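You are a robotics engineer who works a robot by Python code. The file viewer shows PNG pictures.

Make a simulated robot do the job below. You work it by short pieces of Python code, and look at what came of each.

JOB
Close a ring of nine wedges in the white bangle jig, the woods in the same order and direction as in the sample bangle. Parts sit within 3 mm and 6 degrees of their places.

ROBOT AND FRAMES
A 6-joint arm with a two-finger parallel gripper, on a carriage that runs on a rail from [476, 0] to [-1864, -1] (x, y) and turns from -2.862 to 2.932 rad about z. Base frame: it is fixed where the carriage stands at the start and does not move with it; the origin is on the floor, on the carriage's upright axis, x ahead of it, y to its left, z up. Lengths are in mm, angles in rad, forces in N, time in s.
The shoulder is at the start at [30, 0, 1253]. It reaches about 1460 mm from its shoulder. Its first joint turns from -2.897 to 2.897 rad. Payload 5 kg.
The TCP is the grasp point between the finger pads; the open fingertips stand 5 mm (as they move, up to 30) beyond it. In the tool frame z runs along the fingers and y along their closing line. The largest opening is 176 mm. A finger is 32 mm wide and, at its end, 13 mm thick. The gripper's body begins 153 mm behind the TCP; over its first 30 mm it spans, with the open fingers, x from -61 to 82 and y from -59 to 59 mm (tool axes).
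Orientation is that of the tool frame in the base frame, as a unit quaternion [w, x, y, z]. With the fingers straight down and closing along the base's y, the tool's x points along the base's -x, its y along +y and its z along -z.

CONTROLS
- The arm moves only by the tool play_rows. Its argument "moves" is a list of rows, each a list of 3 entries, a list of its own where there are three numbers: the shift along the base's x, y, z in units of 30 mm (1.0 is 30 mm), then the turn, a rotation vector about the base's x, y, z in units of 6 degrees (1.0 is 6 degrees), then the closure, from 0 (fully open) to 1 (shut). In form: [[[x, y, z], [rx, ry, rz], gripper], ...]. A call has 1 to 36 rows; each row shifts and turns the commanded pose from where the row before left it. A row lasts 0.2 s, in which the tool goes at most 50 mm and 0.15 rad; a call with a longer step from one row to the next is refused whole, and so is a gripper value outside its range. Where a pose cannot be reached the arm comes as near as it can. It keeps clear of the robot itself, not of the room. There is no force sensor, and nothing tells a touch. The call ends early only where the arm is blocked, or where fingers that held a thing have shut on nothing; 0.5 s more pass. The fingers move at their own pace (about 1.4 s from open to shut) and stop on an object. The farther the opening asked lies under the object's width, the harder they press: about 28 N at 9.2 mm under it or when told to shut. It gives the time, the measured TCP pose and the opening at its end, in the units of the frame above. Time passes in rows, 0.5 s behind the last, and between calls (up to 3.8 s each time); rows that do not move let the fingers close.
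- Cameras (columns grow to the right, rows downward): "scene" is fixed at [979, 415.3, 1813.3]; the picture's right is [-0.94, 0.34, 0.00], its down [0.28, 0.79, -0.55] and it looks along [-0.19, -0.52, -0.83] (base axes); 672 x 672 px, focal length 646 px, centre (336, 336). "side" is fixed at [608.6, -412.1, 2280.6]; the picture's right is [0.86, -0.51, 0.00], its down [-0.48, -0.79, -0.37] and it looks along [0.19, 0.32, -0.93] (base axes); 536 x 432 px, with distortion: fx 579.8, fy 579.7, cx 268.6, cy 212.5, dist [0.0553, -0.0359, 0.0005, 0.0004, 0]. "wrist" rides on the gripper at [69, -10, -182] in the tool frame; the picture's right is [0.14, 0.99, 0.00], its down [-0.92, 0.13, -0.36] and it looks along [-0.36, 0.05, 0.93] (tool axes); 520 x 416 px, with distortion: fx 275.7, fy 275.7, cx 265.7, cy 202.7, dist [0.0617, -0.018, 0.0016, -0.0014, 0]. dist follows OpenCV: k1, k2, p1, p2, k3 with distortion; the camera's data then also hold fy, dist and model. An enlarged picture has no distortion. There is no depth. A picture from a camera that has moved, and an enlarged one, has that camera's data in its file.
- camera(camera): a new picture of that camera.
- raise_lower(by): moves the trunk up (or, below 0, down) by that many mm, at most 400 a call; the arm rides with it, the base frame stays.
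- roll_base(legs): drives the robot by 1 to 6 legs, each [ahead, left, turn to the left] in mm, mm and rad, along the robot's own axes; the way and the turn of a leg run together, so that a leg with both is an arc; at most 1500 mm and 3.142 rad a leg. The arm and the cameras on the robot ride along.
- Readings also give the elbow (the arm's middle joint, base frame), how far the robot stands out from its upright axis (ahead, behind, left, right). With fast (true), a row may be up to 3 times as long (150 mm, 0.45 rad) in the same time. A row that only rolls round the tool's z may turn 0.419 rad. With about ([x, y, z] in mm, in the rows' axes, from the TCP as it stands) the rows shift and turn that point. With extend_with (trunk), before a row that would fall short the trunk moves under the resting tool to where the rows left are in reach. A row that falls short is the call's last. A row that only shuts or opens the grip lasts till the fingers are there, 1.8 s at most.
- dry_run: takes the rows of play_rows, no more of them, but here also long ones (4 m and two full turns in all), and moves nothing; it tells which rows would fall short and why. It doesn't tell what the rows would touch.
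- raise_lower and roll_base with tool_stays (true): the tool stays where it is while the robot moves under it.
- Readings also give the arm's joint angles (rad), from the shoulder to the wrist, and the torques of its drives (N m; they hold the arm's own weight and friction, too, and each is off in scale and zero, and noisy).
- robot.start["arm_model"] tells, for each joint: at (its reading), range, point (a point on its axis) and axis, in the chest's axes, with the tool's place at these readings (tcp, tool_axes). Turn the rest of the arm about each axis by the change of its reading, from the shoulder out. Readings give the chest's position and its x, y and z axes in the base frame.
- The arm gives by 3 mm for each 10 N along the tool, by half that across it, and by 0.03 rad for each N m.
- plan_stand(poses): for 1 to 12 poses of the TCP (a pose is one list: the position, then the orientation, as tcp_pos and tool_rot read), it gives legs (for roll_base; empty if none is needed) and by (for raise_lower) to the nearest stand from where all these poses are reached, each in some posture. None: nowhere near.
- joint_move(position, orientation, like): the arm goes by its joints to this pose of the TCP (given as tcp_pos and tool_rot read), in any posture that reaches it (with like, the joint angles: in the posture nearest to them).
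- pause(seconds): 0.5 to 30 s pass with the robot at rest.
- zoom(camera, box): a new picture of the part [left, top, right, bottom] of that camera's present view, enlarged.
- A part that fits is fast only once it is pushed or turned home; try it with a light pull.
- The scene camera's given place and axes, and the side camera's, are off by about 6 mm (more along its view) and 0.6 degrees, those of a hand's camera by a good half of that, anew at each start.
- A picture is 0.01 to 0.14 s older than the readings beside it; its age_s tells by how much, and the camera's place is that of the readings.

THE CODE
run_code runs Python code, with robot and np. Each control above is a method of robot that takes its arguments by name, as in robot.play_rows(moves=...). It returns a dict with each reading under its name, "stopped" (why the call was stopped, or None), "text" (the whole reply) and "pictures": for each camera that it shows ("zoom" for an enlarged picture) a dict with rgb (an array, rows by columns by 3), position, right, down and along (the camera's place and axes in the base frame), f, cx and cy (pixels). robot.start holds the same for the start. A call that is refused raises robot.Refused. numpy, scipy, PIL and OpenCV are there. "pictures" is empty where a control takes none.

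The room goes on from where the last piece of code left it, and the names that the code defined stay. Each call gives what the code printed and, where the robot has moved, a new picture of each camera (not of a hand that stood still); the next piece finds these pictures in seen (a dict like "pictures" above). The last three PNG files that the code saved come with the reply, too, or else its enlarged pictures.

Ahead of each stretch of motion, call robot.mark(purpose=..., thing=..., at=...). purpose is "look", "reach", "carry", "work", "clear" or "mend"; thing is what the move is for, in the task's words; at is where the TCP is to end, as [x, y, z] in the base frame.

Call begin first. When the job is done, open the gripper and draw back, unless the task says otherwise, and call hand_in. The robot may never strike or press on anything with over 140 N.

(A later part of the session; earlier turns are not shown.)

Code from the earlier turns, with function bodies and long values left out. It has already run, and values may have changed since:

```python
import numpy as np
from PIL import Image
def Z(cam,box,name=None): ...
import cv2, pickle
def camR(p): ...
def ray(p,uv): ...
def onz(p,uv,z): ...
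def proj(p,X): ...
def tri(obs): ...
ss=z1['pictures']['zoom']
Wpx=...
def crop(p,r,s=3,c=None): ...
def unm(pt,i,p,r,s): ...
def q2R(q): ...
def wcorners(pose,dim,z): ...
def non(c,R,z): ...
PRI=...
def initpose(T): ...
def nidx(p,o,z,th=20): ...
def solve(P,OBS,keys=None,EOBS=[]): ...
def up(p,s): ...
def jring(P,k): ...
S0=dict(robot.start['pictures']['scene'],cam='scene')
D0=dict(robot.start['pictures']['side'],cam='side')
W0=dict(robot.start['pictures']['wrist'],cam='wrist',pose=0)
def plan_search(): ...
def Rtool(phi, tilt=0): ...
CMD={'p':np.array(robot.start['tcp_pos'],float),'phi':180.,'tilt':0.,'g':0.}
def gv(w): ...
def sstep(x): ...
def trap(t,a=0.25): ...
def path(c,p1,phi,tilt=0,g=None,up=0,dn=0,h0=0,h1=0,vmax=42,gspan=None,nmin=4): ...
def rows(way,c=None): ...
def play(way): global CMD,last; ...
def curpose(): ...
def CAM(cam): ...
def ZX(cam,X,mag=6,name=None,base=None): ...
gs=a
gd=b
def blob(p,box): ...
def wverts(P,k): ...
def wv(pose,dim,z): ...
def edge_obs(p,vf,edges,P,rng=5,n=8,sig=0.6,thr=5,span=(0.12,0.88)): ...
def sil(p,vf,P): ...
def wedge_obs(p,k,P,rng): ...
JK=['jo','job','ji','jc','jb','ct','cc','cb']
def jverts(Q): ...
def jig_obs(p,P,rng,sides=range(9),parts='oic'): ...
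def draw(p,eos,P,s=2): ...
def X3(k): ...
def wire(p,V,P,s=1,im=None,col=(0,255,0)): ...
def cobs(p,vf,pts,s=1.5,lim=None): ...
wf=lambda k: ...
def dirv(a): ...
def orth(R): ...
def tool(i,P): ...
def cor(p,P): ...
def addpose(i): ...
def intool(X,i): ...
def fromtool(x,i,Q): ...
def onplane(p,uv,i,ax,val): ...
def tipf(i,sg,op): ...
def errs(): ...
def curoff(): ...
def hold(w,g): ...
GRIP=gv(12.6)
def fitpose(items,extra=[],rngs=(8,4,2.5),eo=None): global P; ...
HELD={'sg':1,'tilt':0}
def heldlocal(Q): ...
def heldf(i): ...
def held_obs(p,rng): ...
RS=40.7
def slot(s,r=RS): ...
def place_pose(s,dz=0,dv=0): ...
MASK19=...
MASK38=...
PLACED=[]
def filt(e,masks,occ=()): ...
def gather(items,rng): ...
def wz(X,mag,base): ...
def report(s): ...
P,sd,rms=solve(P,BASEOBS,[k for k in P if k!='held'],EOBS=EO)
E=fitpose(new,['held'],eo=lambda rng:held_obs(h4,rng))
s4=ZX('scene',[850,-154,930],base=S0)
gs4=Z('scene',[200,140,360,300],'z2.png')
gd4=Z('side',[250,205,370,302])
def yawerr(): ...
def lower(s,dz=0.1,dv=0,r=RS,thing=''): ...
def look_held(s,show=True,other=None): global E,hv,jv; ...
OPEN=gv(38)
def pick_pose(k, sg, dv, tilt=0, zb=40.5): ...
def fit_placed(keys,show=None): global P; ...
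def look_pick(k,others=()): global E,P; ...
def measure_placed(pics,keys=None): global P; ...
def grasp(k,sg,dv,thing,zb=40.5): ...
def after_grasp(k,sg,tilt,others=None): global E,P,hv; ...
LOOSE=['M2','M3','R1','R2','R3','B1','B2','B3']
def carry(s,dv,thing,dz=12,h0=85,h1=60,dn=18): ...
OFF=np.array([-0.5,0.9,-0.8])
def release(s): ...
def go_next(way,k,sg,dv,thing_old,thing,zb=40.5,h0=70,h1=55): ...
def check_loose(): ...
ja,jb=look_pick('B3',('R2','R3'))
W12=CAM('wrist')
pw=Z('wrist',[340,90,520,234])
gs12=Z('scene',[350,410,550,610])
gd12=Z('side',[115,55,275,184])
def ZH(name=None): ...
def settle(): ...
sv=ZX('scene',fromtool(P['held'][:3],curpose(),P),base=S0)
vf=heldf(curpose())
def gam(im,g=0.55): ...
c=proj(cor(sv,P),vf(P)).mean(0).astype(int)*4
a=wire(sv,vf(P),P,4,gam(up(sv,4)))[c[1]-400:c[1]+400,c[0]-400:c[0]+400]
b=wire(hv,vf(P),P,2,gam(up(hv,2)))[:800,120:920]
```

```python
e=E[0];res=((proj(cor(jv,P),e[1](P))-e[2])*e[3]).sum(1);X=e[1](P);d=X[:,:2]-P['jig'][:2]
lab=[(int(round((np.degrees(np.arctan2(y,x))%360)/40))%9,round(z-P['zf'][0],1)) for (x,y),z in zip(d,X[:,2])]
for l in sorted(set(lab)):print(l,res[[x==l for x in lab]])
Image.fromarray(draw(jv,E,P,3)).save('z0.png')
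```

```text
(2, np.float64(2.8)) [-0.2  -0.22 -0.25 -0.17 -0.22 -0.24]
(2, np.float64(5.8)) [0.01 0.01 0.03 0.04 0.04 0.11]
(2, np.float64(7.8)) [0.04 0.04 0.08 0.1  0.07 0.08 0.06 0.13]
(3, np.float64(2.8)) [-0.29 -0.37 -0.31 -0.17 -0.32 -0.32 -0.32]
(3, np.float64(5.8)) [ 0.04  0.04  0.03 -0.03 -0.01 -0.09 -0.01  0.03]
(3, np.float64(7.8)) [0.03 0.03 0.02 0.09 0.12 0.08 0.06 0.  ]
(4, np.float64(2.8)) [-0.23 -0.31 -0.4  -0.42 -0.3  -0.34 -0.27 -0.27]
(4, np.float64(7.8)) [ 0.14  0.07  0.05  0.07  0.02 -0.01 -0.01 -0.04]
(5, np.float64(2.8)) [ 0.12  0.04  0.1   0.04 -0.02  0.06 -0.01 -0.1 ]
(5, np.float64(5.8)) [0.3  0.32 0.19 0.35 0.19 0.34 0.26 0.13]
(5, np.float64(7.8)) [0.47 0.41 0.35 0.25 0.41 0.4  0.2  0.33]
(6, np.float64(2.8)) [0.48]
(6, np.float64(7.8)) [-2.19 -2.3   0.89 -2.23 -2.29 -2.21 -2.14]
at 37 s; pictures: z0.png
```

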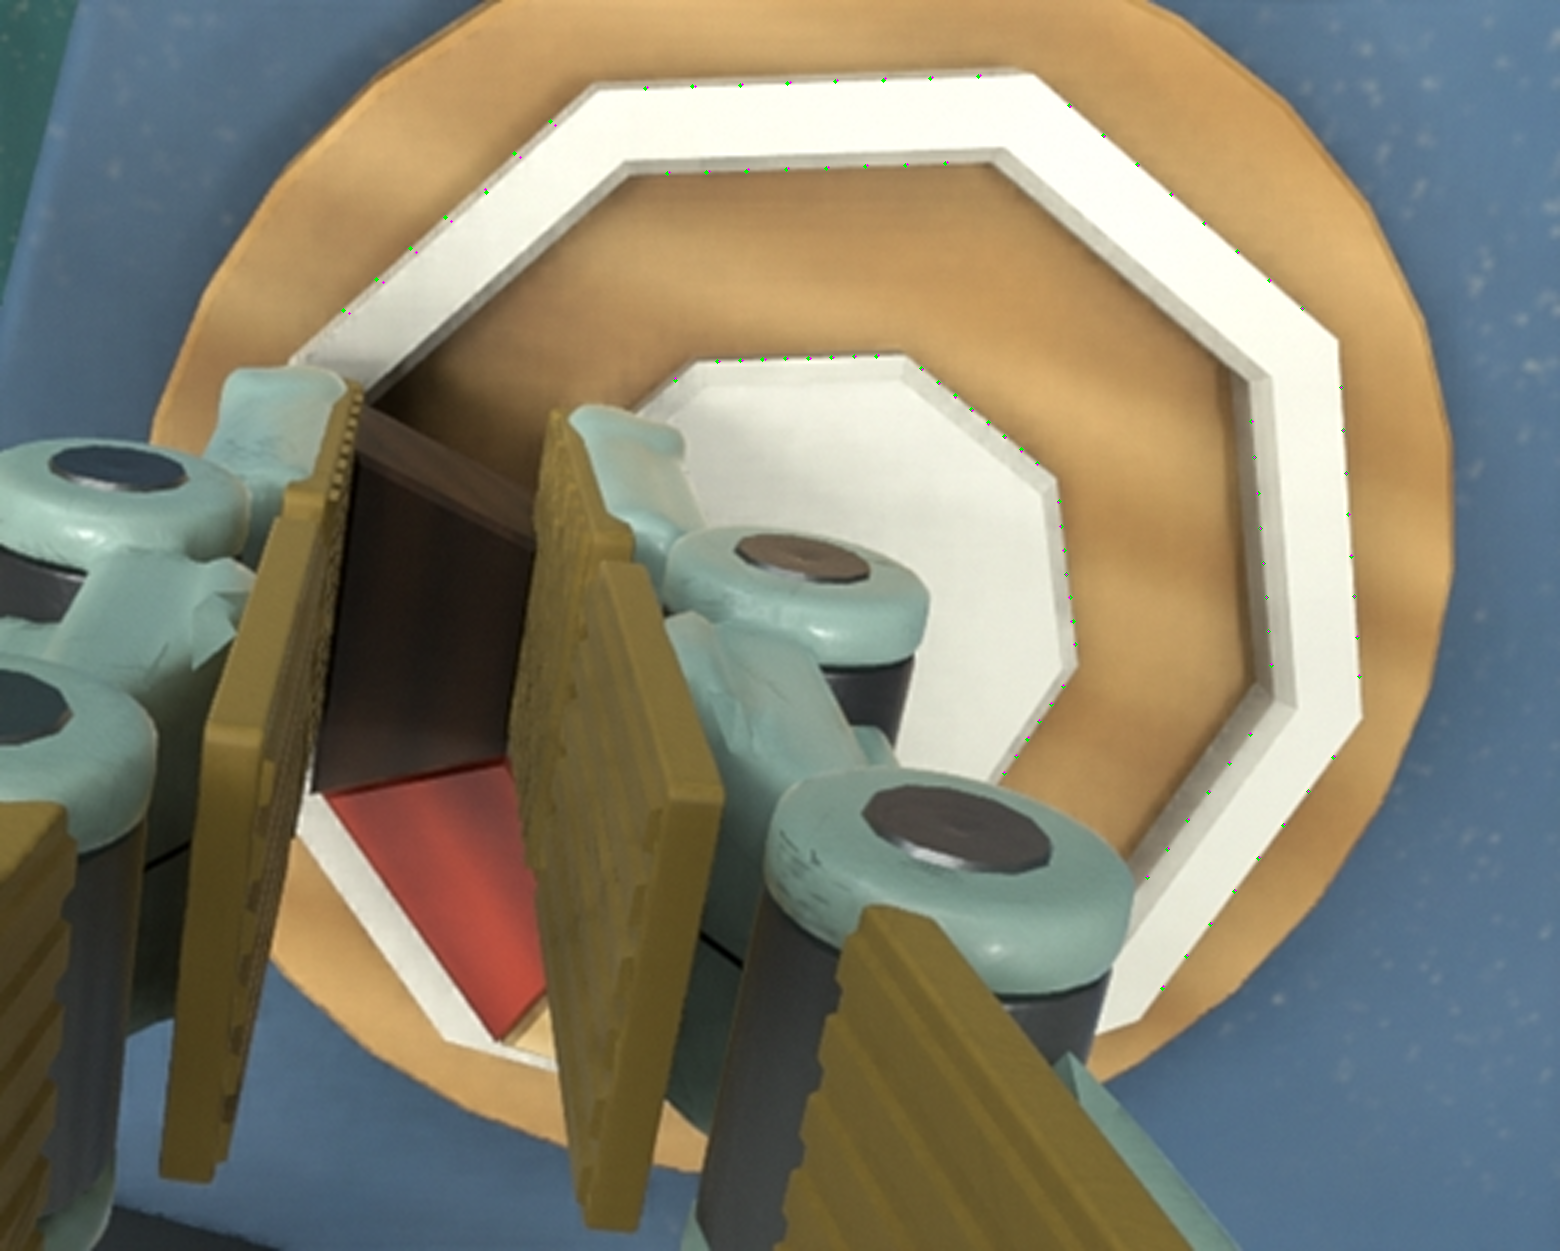

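```python
def jig_obs(p,P,rng,sides=range(9),parts='oic'):
    pos=cor(p,P)['position'];V=jverts(P);E=[]
    for i in sides:
        j=(i+1)%9;a=np.radians(P['jig'][2]+20+40*i);n=np.array([np.cos(a),np.sin(a),0])
        def sl(k):o=9*JK.index(k);d=pos-(V[o+i]+V[o+j])/2;return d@n/d[2]
        def add(k):o=9*JK.index(k);E.append((o+i,o+j))
        if sl('jo')<0.01 or sl('jo')>0.25:add('jo')
        if 0.25<sl('jc')<0.7 or sl('jc')<0.0:add('jc')
        if -0.7<sl('cc')<0.03:add('cc')
    return edge_obs(p,jverts,E,P,rng)
def visible_loose(Wc,mask):
    c=cor(Wc,P);vis=[]
    for o in LOOSE:
        u=proj(c,wverts(P,o))
        if (u>8).all() and (u<[512,408]).all() and all(cv2.pointPolygonTest(m,tuple(map(float,x)),False)<0 for x in u for m in mask):vis.append(o)
    return vis
def look_held(s,show=True):
    global E,jv,hv,sv
    addpose(curpose());Wc=settle();jv=wz(X3('jig'),2.6,Wc);hv=ZH()
    new=[(jv,'jig',range(9))]
    fitpose(new,rngs=(8,4))
    new+=[(wz(X3(o),5,Wc),o,None) for o in visible_loose(Wc,MASK19) if o[0]=='M']
    E=fitpose(new,rngs=(4,2));report(s)
    print('true-cmd',curoff())
    if show:show_held()
    return new
def show_held():
    global sv
    vf=heldf(curpose());sv=ZX('scene',fromtool(P['held'][:3],curpose(),P),base=S0)
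    c=proj(cor(sv,P),vf(P)).mean(0).astype(int)*3
    a=wire(sv,vf(P),P,3,gam(up(sv,3),.7))[c[1]-400:c[1]+400,c[0]-400:c[0]+400]
    b=wire(hv,vf(P),P,2,gam(up(hv,2),.7))[:800,120:920]
    Image.fromarray(np.hstack([a,b])).save('z0.png')
c0=c.copy();sv0,hv0=sv,hv
new=look_held(7,show=False)
vf=heldf(curpose())
sp=(np.array([(104,358),(322,508),(326,680.)])+c0-400)/4
wp=(np.array([(1034,738),(1283,689),(1097,238.)])-[680,0])/2
PRI['held']=(np.array([-6.5,0.05,39.5,0]),np.array([2,.3,3,.5]))
P,sd,rms=solve(P,[(sv0,lambda Q:vf(Q)[[0,1,5]],sp,0.7),(hv0,lambda Q:vf(Q)[[0,1,7]],wp,1.)],['held']);print(P['held'],sd,rms);report(7);show_held()
```

```text
fit rms 0.37 n [ 1.32  0.76 -0.09  0.26 -0.39 -0.19] sd [0.12 0.18 0.36 1.71 1.7  1.51] {} pts [58]
fit rms 0.44 n [ 1.4   0.95 -0.24 -1.21  0.56 -0.28] sd [0.09 0.09 0.3  0.94 1.53 0.25] {} pts [58, 48]
held vs channel centre: radial 1.06 tang -3.21 height 12.41 yaw 0.08 bottom z [12.09 12.16 12.59 12.78]
true-cmd [-0.79  0.47 -1.29]
[-6.64  0.07 38.95 -0.69] {'held': array([0.13, 0.08, 0.2 , 0.39])} 0.9586923061563403
held vs channel centre: radial 1.05 tang -2.79 height 10.75 yaw 0.08 bottom z [10.97 10.84 10.59 10.58]
at 37 s; pictures: z0.png
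```

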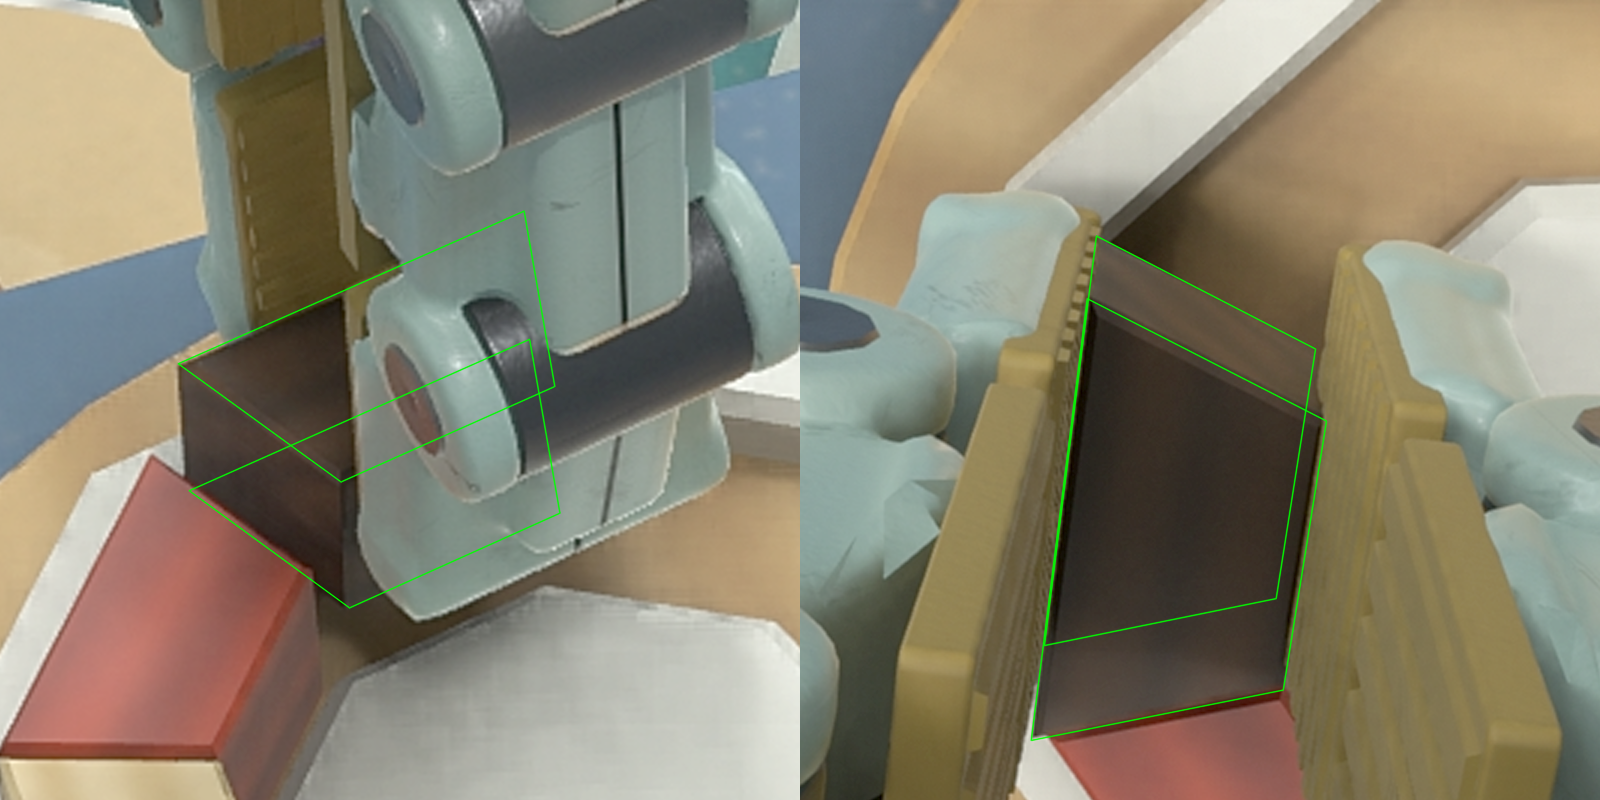

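```python
P['held']=np.array([-6.65,0.07,39.1,-0.3])
r=lower(7,dz=-0.9,thing='first brown wedge');new=look_held(7)
```

```text
pose 15 rows 5 t 38.3 stopped None cmd [ 822.39 -195.61  952.65] read-cmd [-1.99  0.51  1.35] rot err deg [-0.01  0.11  0.17] grip 19.5
  joints [0.243, 0.846, 0.0, 1.7, -0.002, 0.599, -0.419] torques [8.85, -63.04, 0.69, -14.48, -0.36, 0.06, 0.28]
fit rms 0.42 n [ 1.67 -0.25 -0.66 -0.52 -0.37 -0.27] sd [0.11 0.17 0.34 1.71 1.69 1.48] {} pts [61]
fit rms 0.49 n [ 1.73 -0.09 -0.81 -1.67  0.68 -0.49] sd [0.08 0.09 0.29 0.9  1.51 0.25] {} pts [61, 48]
held vs channel centre: radial 0.40 tang 0.43 height 0.92 yaw 0.07 bottom z [0.97 0.93 0.88 0.89]
true-cmd [-0.26  0.42  0.54]
at 38 s; pictures: scene, wrist, side, z0.png
```

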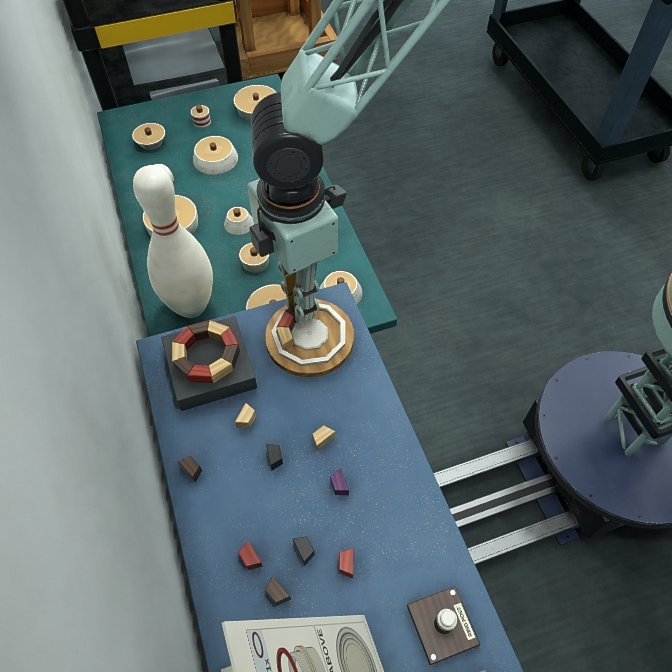

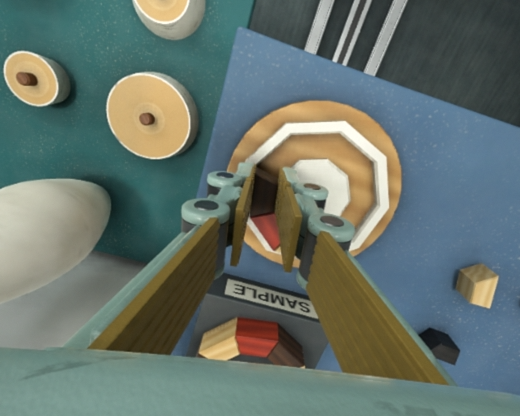

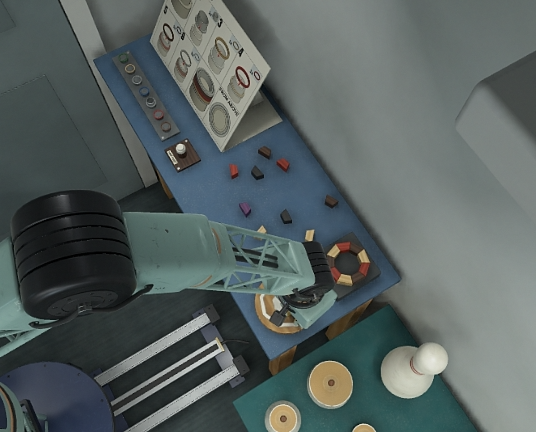

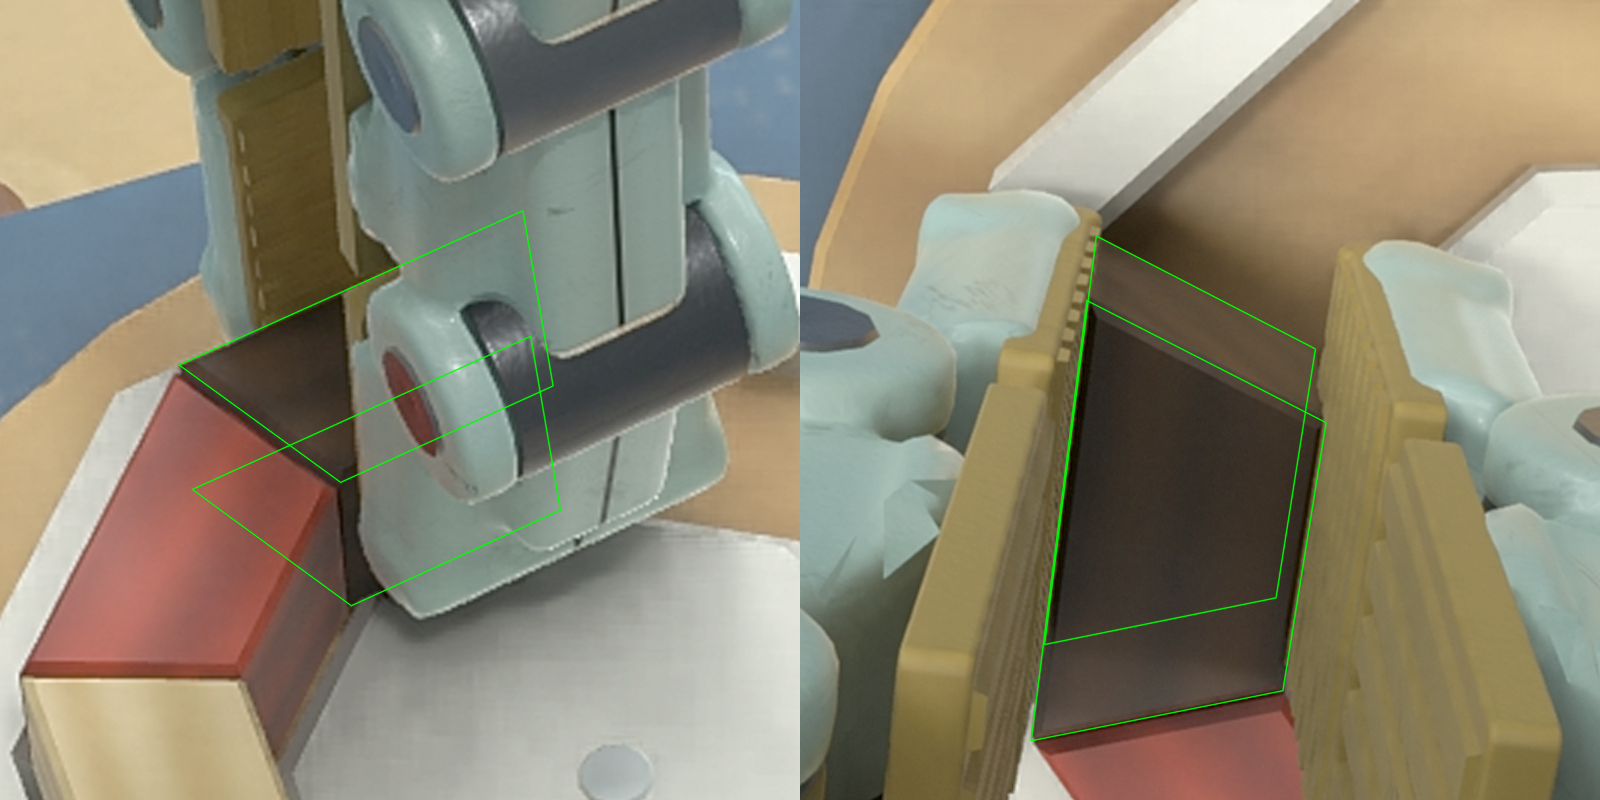

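```python
cs=cor(ss,P)
for z in(930,934,938):print(z,onz(cs,[(161,577),(632,432)],z)[:,:2].ravel(),onz(cs,[(188,636),(644,499)],899.8)[:,:2].ravel())
print('sample top',onz(cs,[(68,192),(513,68),(632,432),(161,577)],934))
cS,cD=cor(S0,P),cor(D0,P)
print('poster top',tri([(cS,(222,622)),(cD,(270,67))]))
print('poster foot',tri([(cS,(365,615)),(cD,(221,150)),(cor(W12,P),(355,148))]))
print('poster edge from wrist at y=283',[ (lambda c,d:c+d*(283-c[1])/d[1])(cor(W12,P)['position'],ray(cor(W12,P),u)[0]) for u in[(355,148),(440,165),(519,181)]])
print('wall foot',onz(cor(dict(f=1,cx=0,cy=0,**{}) if False else W0,P),[(354,237),(390,241.5)],0))
def box(x,y,z):return np.array([[a,b,c] for a in x for b in y for c in z],float)
def cyl(r,z,n=24):a=np.arange(n)*2*np.pi/n;return np.array([[r*np.cos(t),r*np.sin(t),c] for t in a for c in z])
def hand(w):
    H={'body':box((-39,39),(-59,59),(-215,-153)),'back':box((-61,-39),(-22,22),(-203,-165)),'cam':box((39,90),(-27,7),(-215,-176)),'flange':cyl(47,(-263,-215))}
    for s in(1,-1):
        H['tip%d'%s]=box((-16.5,16.5),(s*w/2,s*(w/2+13)),(-10,29.5))
        H['kn%d'%s]=box((-18,18),(s*(w/2+3),s*(w/2+27)),(-65,4))
        H['prox%d'%s]=np.r_[box((-16,16),(s*(w/2+3),s*(w/2+27)),(-60,)),box((-16,16),(s*30,s*58),(-155,))]
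    return H
def drawhand(p,i,w):
    im=p['rgb'].copy()
    for k,V in hand(w).items():
        h=cv2.convexHull(proj(cor(p,P),fromtool(V,i,P)).astype(np.int32));cv2.polylines(im,[h],True,(255,0,255),1)
    a=np.arange(24)*np.pi/12;t=tool(i,P)[0];rad=np.r_[t[:2]-[30,0],0];rad/=np.linalg.norm(rad);ax=np.cross([0,0,1],rad)
    V=np.array([t+[0,0,333]+50*(np.cos(b)*rad+np.sin(b)*np.array([0,0,1]))+s*45*ax for b in a for s in(1,-1)])
    cv2.polylines(im,[cv2.convexHull(proj(cor(p,P),V).astype(np.int32))],True,(255,255,0),1)
    return im
Image.fromarray(np.vstack([np.hstack([drawhand(gs,1,38),drawhand(gs4,4,19)]),np.hstack([drawhand(s4,4,19),drawhand(gs12,12,38)])])).save('z0.png')
Image.fromarray(np.hstack([drawhand(gd,1,38)[:430],drawhand(gd4,4,19)[:430],drawhand(gd12,12,38)[:430]])).save('z1.png')
```

```text
930 [1053.53  -94.3   928.83  -95.59] [1053.06  -92.24  929.68  -92.1 ]
934 [1053.18  -92.01  929.04  -93.29] [1053.06  -92.24  929.68  -92.1 ]
938 [1052.82  -89.72  929.25  -91.  ] [1053.06  -92.24  929.68  -92.1 ]
sample top [[1053.09 -215.11  934.  ]
 [ 929.39 -215.08  934.  ]
 [ 929.04  -93.29  934.  ]
 [1053.18  -92.01  934.  ]]
poster top (array([1038.87,  282.71, 1170.86]), [np.float64(0.7466866027165695), np.float64(0.746686602716591)])
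poster foot (array([887.6 , 283.46, 912.53]), [np.float64(0.1204005318791924), np.float64(1.5887532703526583), np.float64(1.6907419969091781)])
poster edge from wrist at y=283 [array([886.29, 283.  , 911.17]), array([920.41, 283.  , 968.53]), array([ 939.21,  283.  , 1001.57])]
wall foot [[1104.37  128.48    0.  ]
 [1103.38  328.21    0.  ]]
at 38 s; pictures: z0.png, z1.png
```

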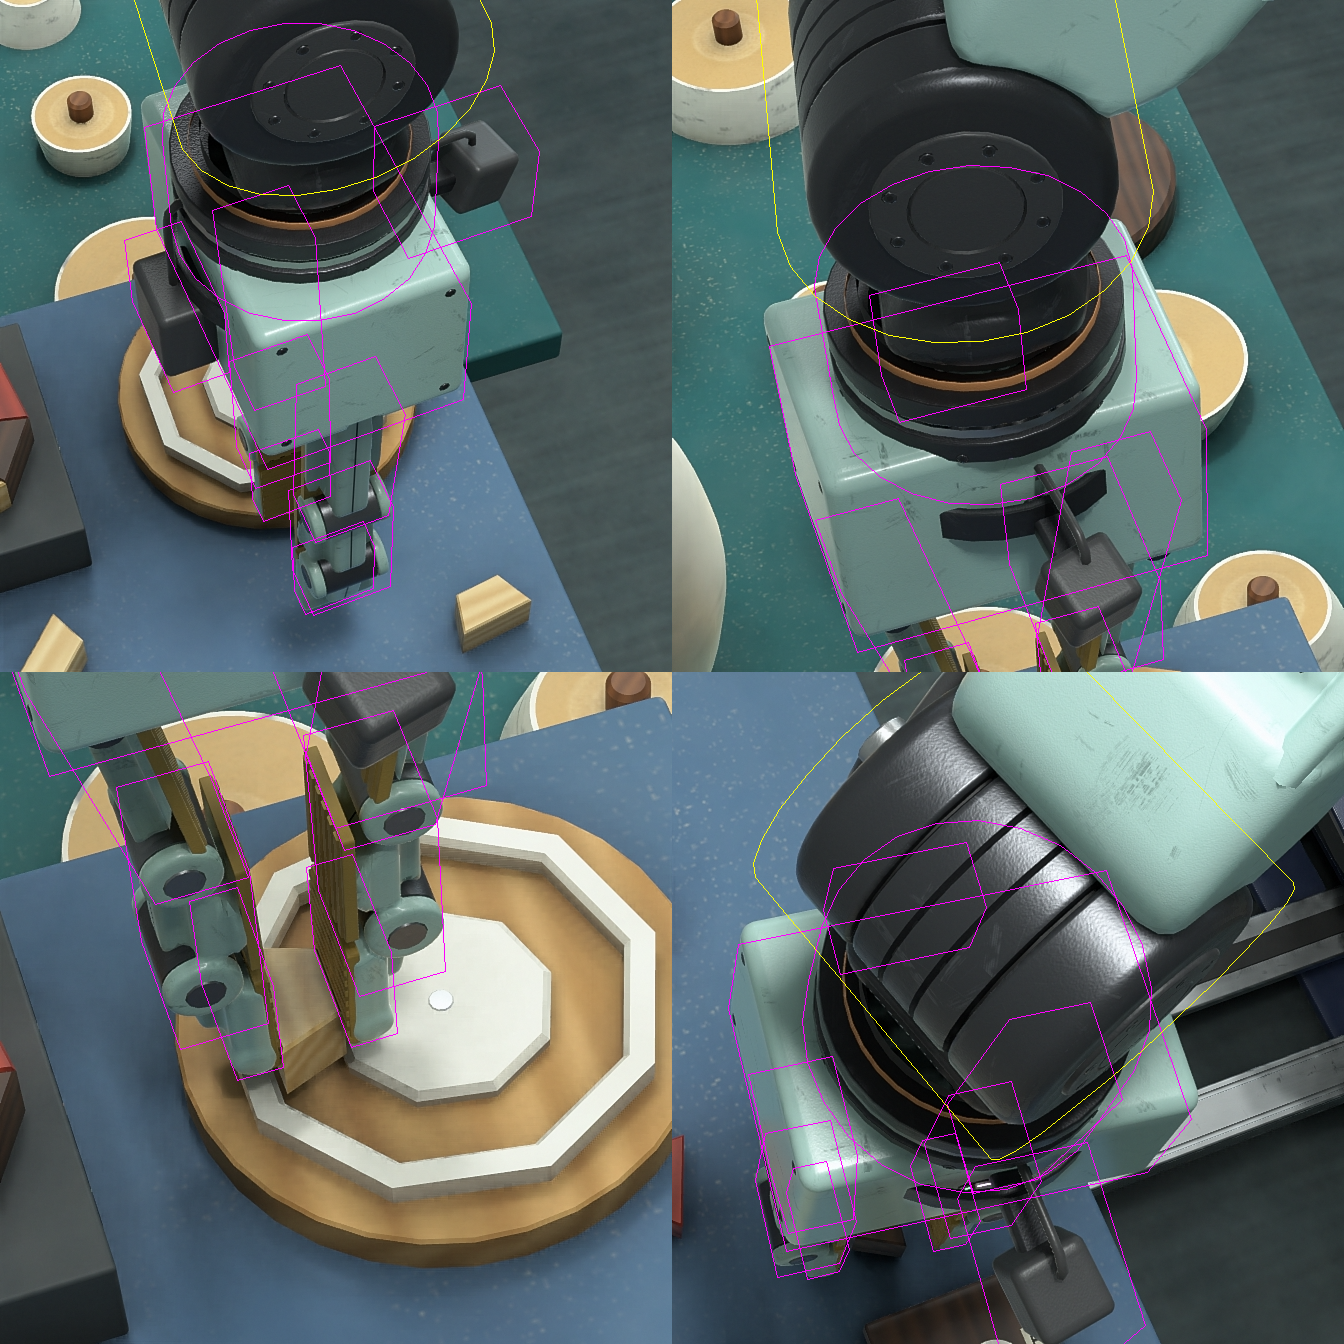

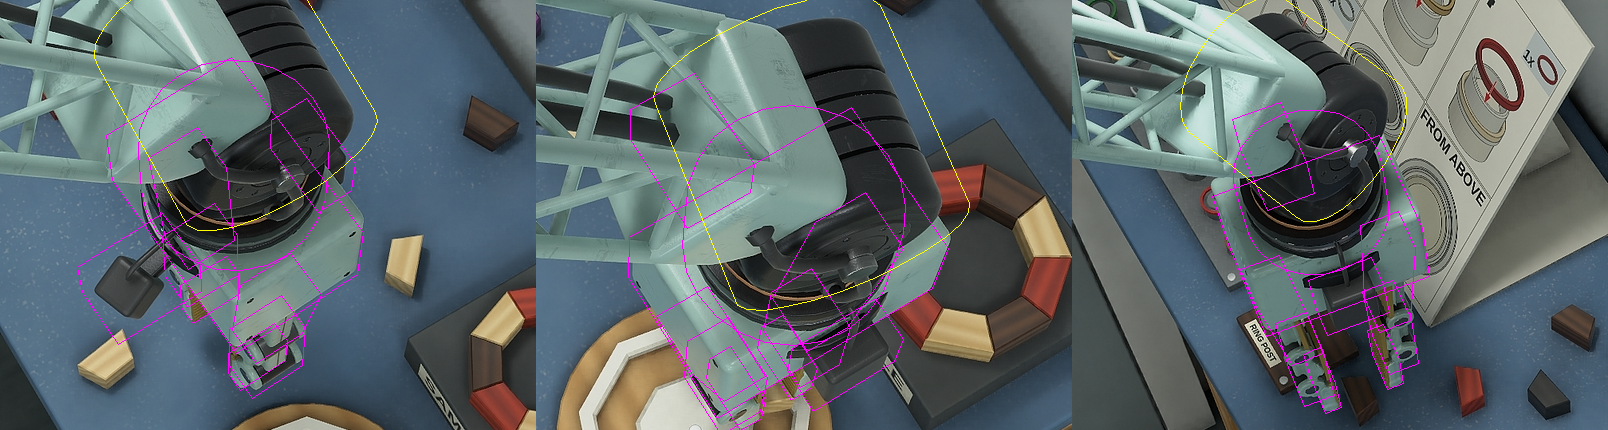

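```python
def hand(w):
    H={'body':box((-39,39),(-59,59),(-236,-153)),'back':box((-61,-39),(-22,22),(-215,-165)),'cam':box((39,88),(-27,7),(-220,-176)),'flange':cyl(47,(-290,-215)),'wrist':cyl(62,(-385,-283))}
    for s in(1,-1):
        H['tip%d'%s]=box((-16.2,16.2),(s*w/2,s*(w/2+13)),(-10,29.3))
        H['kn%d'%s]=box((-18,18),(s*(w/2+3),s*(w/2+27)),(-65,4))
        H['prox%d'%s]=np.r_[box((-16,16),(s*(w/2+3),s*(w/2+27)),(-60,)),box((-16,16),(s*30,s*58),(-155,))]
    return H
n_=3000;i_=np.arange(n_)+.5;ph_=np.arccos(1-2*i_/n_);th_=np.pi*(1+5**.5)*i_
DIRS=np.r_[np.c_[np.cos(th_)*np.sin(ph_),np.sin(th_)*np.sin(ph_),np.cos(ph_)],np.eye(3),-np.eye(3),[dirv(a) for a in range(360)]]
for k in('K1','K2','P'):
    X,_=tri([(cS,Wpx[k][0]),(cD,Wpx[k][1])]);Wpx[k+'x']=X
def env(skip=()):
    Ev={'wall':box((1102,1200),(-900,900),(0,2000)),'poster':np.array([[x,y,z] for y in(282,700) for x,z in((884,900),(884,912),(1038,1173),(1042,1173),(1090,900))],float),
    'samplebox':box((928,1054),(-216,-91),(900,935)),'sample':cyl(54,(934,957))+[991,-154,0],'pin':cyl(62,(650,1085))+[997,-435,0],
    'jig':cyl(63,(900,921))+[*P['jig'][:2],0],'postplate':box((750,842),(284,375),(900,911)),'post':cyl(15,(900,952))+[795,326,0]}
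    for k in('K1','K2','P'):Ev[k]=cyl(21,(900,921))+[*Wpx[k+'x'][:2],0]
    for k in LOOSE+PLACED:Ev[k]=wverts(P,k)
    return {k:(V@DIRS.T).min(0) for k,V in Ev.items() if k not in skip}
def clear(way,skip=(),held=False,w=None,top=6):
    Ev=env(skip);best={}
    for j,c in enumerate(way):
        H=hand(w or max(19,176*(1-c['g'])));R=Rtool(c['phi'],c['tilt'])
        if held:H['held']=heldlocal(P)
        for a,V in H.items():
            m=((V@R.T+c['p'])@DIRS.T).max(0)
            for b,mn in Ev.items():
                d=(mn-m).max()
                if b not in best or d<best[b][0]:best[b]=(round(float(d),1),a,j)
    print(sorted(best.items(),key=lambda x:x[1][0])[:top]);return best
def pick_tilt(k,sg,tilt,vB,hB=10.3):
    # the low pad corner (tool +x) at vB along the tool's heading, hB above the table
    phi=(P[k][2]+90*sg)%360
    return np.r_[P[k][:2],P['zt']+hB]+vB*dirv(phi)-Rtool(phi,tilt)@[16,0,29.2],phi
for k,sg,dv in(('M3',-1,-6.3),('R3',1,-6.3),('R2',1,6.3),('M2',1,0),('B2',1,-6.3)):
    tg,phi=pick_pose(k,sg,dv);print(k,end=' ');clear([dict(p=tg,phi=phi,tilt=0,g=OPEN)],skip=(k,),top=3)
for k,ti,vB,w in(('B2',8,8,38),('B2',10,7.5,38),('B1',25,14,29),('B1',30,11,29),('B1',35,9,29)):
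    tg,phi=pick_tilt(k,1,ti,vB);print(k,ti,end=' ');clear([dict(p=tg,phi=phi,tilt=ti,g=gv(w))],skip=(k,),top=3)
tg,phi=pick_pose('M3',-1,-6.3)
way=path(dict(CMD,g=gv(32)),tg-OFF+[0,0,18],phi,up=16,dn=3,h0=70,h1=55);_=clear(way[1:],skip=('M3',))
```

```text
M3 [('samplebox', (1.3, 'kn-1', 0)), ('sample', (10.2, 'kn-1', 0)), ('K1', (22.2, 'kn1', 0))]
R3 [('K2', (15.1, 'tip1', 0)), ('B2', (19.2, 'tip1', 0)), ('wall', (25.8, 'body', 0))]
R2 [('K2', (6.2, 'tip-1', 0)), ('B2', (46.4, 'kn-1', 0)), ('postplate', (50.8, 'kn1', 0))]
M2 [('P', (16.7, 'kn1', 0)), ('K1', (38.3, 'tip-1', 0)), ('M3', (64.2, 'kn-1', 0))]
B2 [('poster', (-2.7, 'body', 0)), ('K2', (11.3, 'tip1', 0)), ('R3', (32.4, 'tip1', 0))]
B2 8 [('K2', (10.9, 'tip1', 0)), ('poster', (18.4, 'back', 0)), ('wall', (30.8, 'wrist', 0))]
B2 10 [('K2', (11.0, 'tip1', 0)), ('poster', (23.7, 'back', 0)), ('wall', (25.0, 'wrist', 0))]
B1 25 [('wall', (4.6, 'kn1', 0)), ('K1', (53.0, 'kn-1', 0)), ('M3', (54.5, 'kn-1', 0))]
B1 30 [('wall', (4.8, 'kn1', 0)), ('K1', (52.7, 'kn-1', 0)), ('M3', (55.1, 'kn-1', 0))]
B1 35 [('wall', (5.4, 'kn1', 0)), ('K1', (51.7, 'kn-1', 0)), ('M3', (55.2, 'kn-1', 0))]
[('samplebox', (11.2, 'tip-1', 7)), ('sample', (11.5, 'kn-1', 8)), ('s8', (13.3, 'tip1', 0)), ('s0', (22.8, 'tip1', 0)), ('jig', (25.0, 'tip1', 0)), ('K1', (31.3, 'tip1', 8))]
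at 38 s; pictures: none, as the robot has not moved
```

```python
OPEN=gv(30)
MASK30=[MASK38[0]+np.array([5,0],np.float32),MASK38[1]-np.array([5,0],np.float32)]+MASK38
def wz(X,mag,base):
    p=ZX('wrist',X,mag,base=base);p['mask']=MASK19 if last['grip_width']<24 else MASK30;p['occ']=list(PLACED);return p
def go_next(way,k,tg,phi,tilt,thing_old,thing,h0=75,h1=60,dn=3,hov=18,lim=4):
    w2=path(way[-1],tg-OFF+[0,0,hov],phi,tilt=tilt,up=16,dn=dn,h0=h0,h1=h1)
    b=clear(w2[2:],skip=(k,PLACED[-1]));assert min(v[0] for n,v in b.items() if n[0]!='s' or len(n)>2)>lim
    robot.mark(purpose='clear',thing=thing_old,at=(way[-1]['p']).tolist());play(way)
    robot.mark(purpose='reach',thing=thing,at=tg.tolist());return play(w2)
_=check_loose()
tg,phi=pick_pose('M3',-1,-6.3)
r=go_next(release(7),'M3',tg,phi,0,'first brown wedge','second pale wedge',h0=75,h1=70,dn=10)
settle();ja,jb=look_pick('M3',('M2',))
```

```text
M2 39 median px 0.12; M3 39 median px 0.16; R2 26 median px 0.26; R3 37 median px 0.18; B1 39 median px 0.09; B2 32 median px 0.56; 
[('samplebox', (12.0, 'tip-1', 8)), ('sample', (12.3, 'kn-1', 8)), ('s8', (31.5, 'tip-1', 0)), ('K1', (32.1, 'tip1', 8)), ('s0', (34.2, 'tip1', 0)), ('jig', (44.7, 'tip1', 0))]
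pose 16 rows 1 t 39.1 stopped None cmd [ 822.39 -195.61  952.65] read-cmd [-0.29 -0.79 -2.35] rot err deg [0.09 0.24 0.17] grip 29.9
  joints [0.243, 0.846, 0.0, 1.702, 0.002, 0.597, -0.424] torques [6.85, -66.56, 0.52, -14.52, 0.06, 0.21, 0.28]
pose 17 rows 11 t 41.8 stopped None cmd [955.65 -48.21 959.05] read-cmd [-3.05  0.01  2.65] rot err deg [-0.15  0.06 -0.1 ] grip 30.3
  joints [0.052, 0.956, 0.0, 1.388, -0.002, 0.798, -0.885] torques [6.27, -72.26, 0.67, -16.53, 0.19, 0.29, 0.15]
fit rms 0.55 n [ 0.7   1.5  -1.16  1.17 -0.42  1.47] sd [0.1  0.08 0.18 1.41 1.42 0.47] {} pts [38, 46]
wedge in tool [-7.18 -1.74 60.78] true-cmd [-2.35  1.51  1.49]
at 42 s; pictures: scene, wrist, side, z0.png
```

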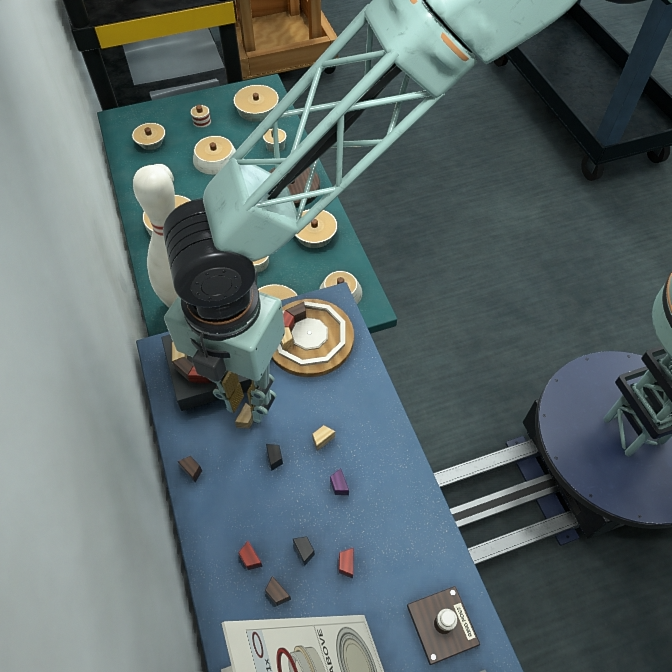

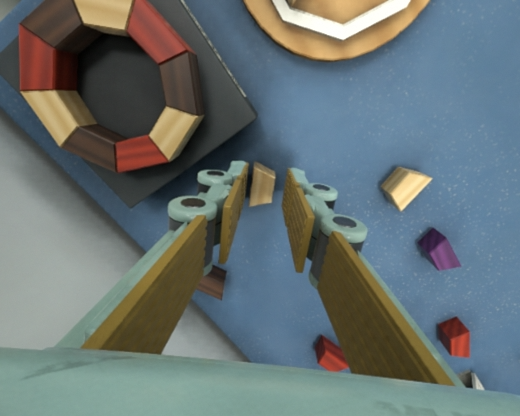

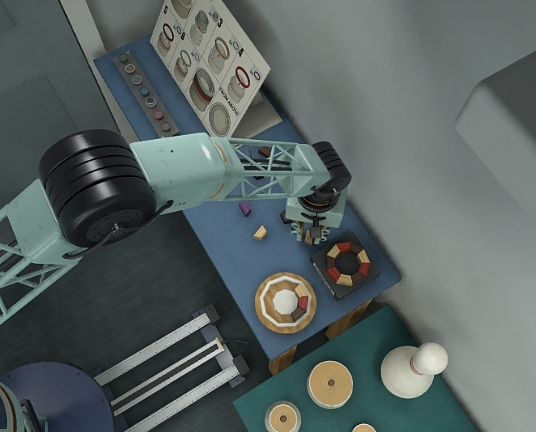

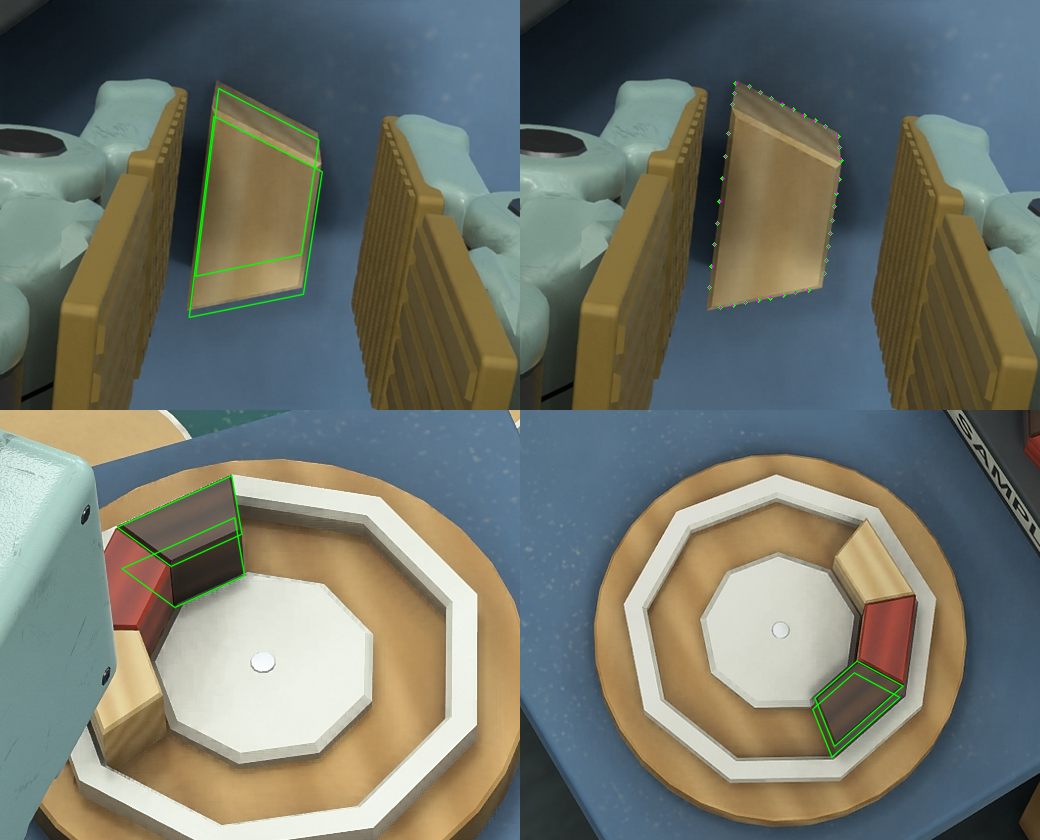

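```python
OFF=np.array([-0.3,0.55,-0.4])
def grasp(k,tg,sg,tilt,thing):
    o=0.8*OFF+0.2*curoff();o[2]=-0.1
    robot.mark(purpose='reach',thing=thing,at=tg.tolist())
    d=tg-o-CMD['p'];way=[dict(CMD,p=CMD['p']+d*[u,u,w]) for u,w in((.6,.15),(1,.5),(1,.85),(1,1))]
    r=play(way+hold(way[-1],GRIP));settle();after_grasp(k,sg,tilt);return r
def carry(s,dv,thing,dz=12,h0=85,h1=60,dn=18,up=20):
    assert 17.5<last['grip_width']<20.5
    tg,phi=place_pose(s,dz,dv)
    way=path(CMD,tg-OFF,phi,tilt=HELD['tilt'],up=up,dn=dn,h0=h0,h1=h1,vmax=38);way.append(way[-1])
    b=clear(way,held=True,top=8);assert min(v[0] for n,v in b.items() if (n[0]!='s' or len(n)>2) and n!='jig')>4
    robot.mark(purpose='carry',thing=thing,at=place_pose(s)[0].tolist())
    return play(way)
W17=CAM('wrist')
r=grasp('M3',tg,-1,0,'second pale wedge')
assert P['held'][0]<-5.3 and P['held'][2]>38
r=carry(6,-2.5,'second pale wedge',h0=60,h1=40,up=28);new=look_held(6)
```

```text
pose 18 rows 5 t 43.4 stopped None cmd [955.86 -48.05 940.35] read-cmd [ 0.14 -0.45 -0.05] rot err deg [ 0.1   0.05 -0.1 ] grip 19.5
  joints [0.052, 0.979, 0.0, 1.386, 0.0, 0.777, -0.885] torques [6.87, -73.91, 0.34, -17.16, 0.05, 0.43, 0.23]
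refs ['M2', 'R2']
fit rms 0.47 n [-1.3   1.24  0.37 -1.2   0.    0.55] sd [0.09 0.06 0.22 0.55 1.43 0.25] {} pts [47, 48]
predicted held [-6.57 -0.4  40.91]
held [-5.92  0.1  40.91  0.03] 0.545330335681265 true-cmd [-1.16  0.79  0.31]
[('s7', (2.9, 'held', 18)), ('jig', (4.5, 'held', 17)), ('samplebox', (5.8, 'kn-1', 0)), ('sample', (17.1, 'kn-1', 0)), ('s8', (21.1, 'tip1', 17)), ('K1', (28.9, 'kn1', 0)), ('s0', (34.9, 'held', 11)), ('M2', (73.2, 'kn1', 0))]
pose 19 rows 19 t 47.3 stopped None cmd [ 793.64 -185.69  966.47] read-cmd [-1.64  2.09  0.83] rot err deg [-0.05  0.25  0.23] grip 19.5
  joints [0.236, 0.799, 0.0, 1.782, -0.007, 0.564, 0.29] torques [6.79, -63.51, 0.88, -13.62, 0.04, 0.31, 0.28]
fit rms 1.26 n [ 0.96 -0.79 -0.42 -1.68 -0.42 -0.98] sd [0.18 0.15 0.37 1.73 1.69 1.52] {} pts [57]
fit rms 0.43 n [ 0.75 -0.93 -0.23 -0.77 -0.56 -0.83] sd [0.17 0.14 0.37 1.72 1.69 1.52] {} pts [57]
held vs channel centre: radial 0.22 tang -3.42 height 12.98 yaw 0.18 bottom z [12.96 12.92 12.99 13.07]
true-cmd [-0.89  1.16  0.6 ]
at 47 s; pictures: scene, wrist, side, z1.png, z0.png
```

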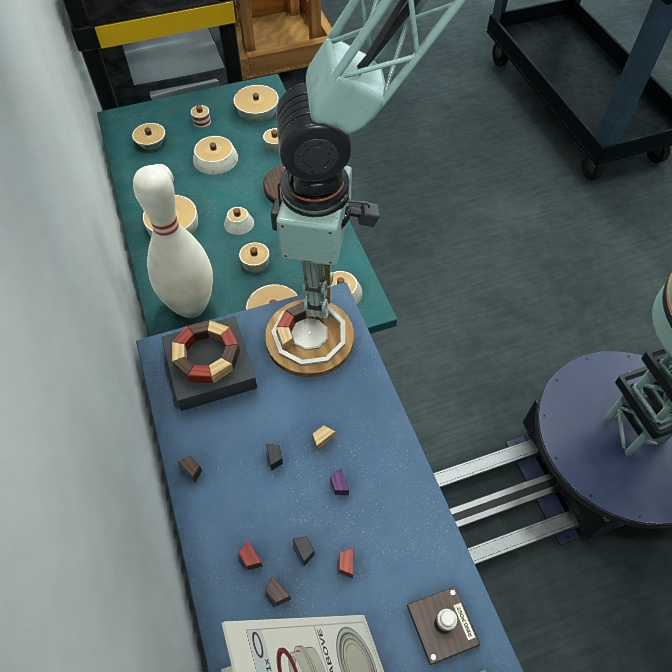

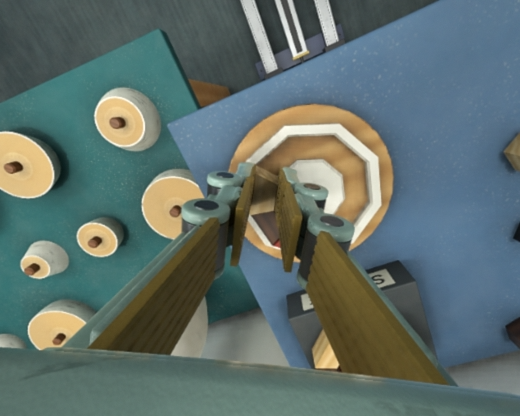

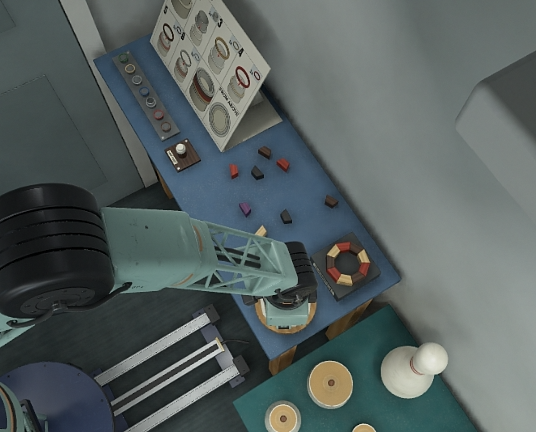

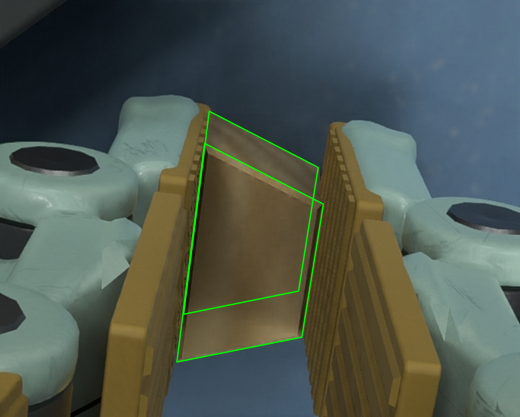

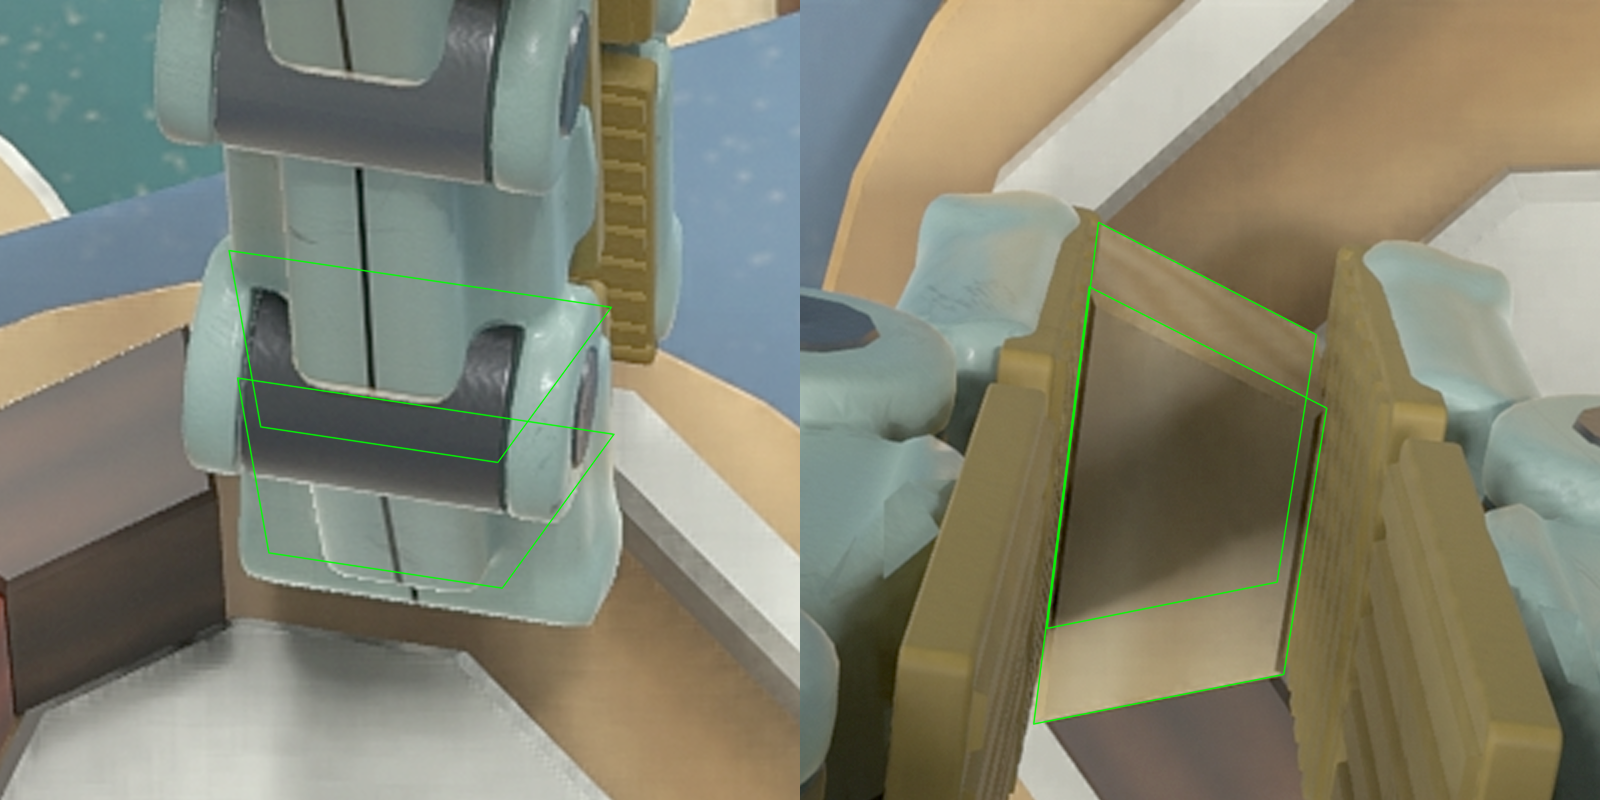

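```python
def lower(s,dz=0.0,dv=0,r=RS,thing='',prof=((.6,.1),(1,.33),(1,.63),(1,.88),(1,1))):
    c,a=slot(s,r);b=fromtool(P['held'][:3],curpose(),P);d=c+dv*dirv(a+90)+[0,0,dz]-b
    o=curoff();on=np.r_[0.5*o[:2]+0.5*np.array([-0.45,0.6]),0.4];d=d+o-on
    phi=(a+90*HELD['sg'])%360-0.1
    robot.mark(purpose='carry',thing=thing,at=(CMD['p']+d).tolist())
    way=[dict(CMD,p=CMD['p']+d*[u,u,w],phi=CMD['phi']+(phi-CMD['phi'])*u) for u,w in prof]
    return play(way)
r=lower(6,thing='second pale wedge');new=look_held(6)
```

```text
pose 20 rows 5 t 48.6 stopped None cmd [ 796.33 -187.21  953.68] read-cmd [-1.13  0.61 -0.78] rot err deg [-0.22  0.06  0.33] grip 19.5
  joints [0.239, 0.817, 0.0, 1.775, -0.007, 0.552, 0.286] torques [9.25, -61.97, 0.76, -12.13, -0.21, 0.3, 0.09]
fit rms 1.15 n [ 0.16  0.48  0.98 -0.14 -1.   -0.77] sd [0.16 0.13 0.34 1.72 1.69 1.49] {} pts [61]
fit rms 0.51 n [ 0.01  0.38  1.11  0.62 -1.18 -0.64] sd [0.16 0.13 0.34 1.71 1.69 1.49] {} pts [61]
held vs channel centre: radial 0.42 tang -0.27 height -0.05 yaw 0.19 bottom z [-0.   -0.06 -0.09 -0.04]
true-cmd [-1.12  1.    0.33]
at 49 s; pictures: scene, wrist, side, z0.png
```

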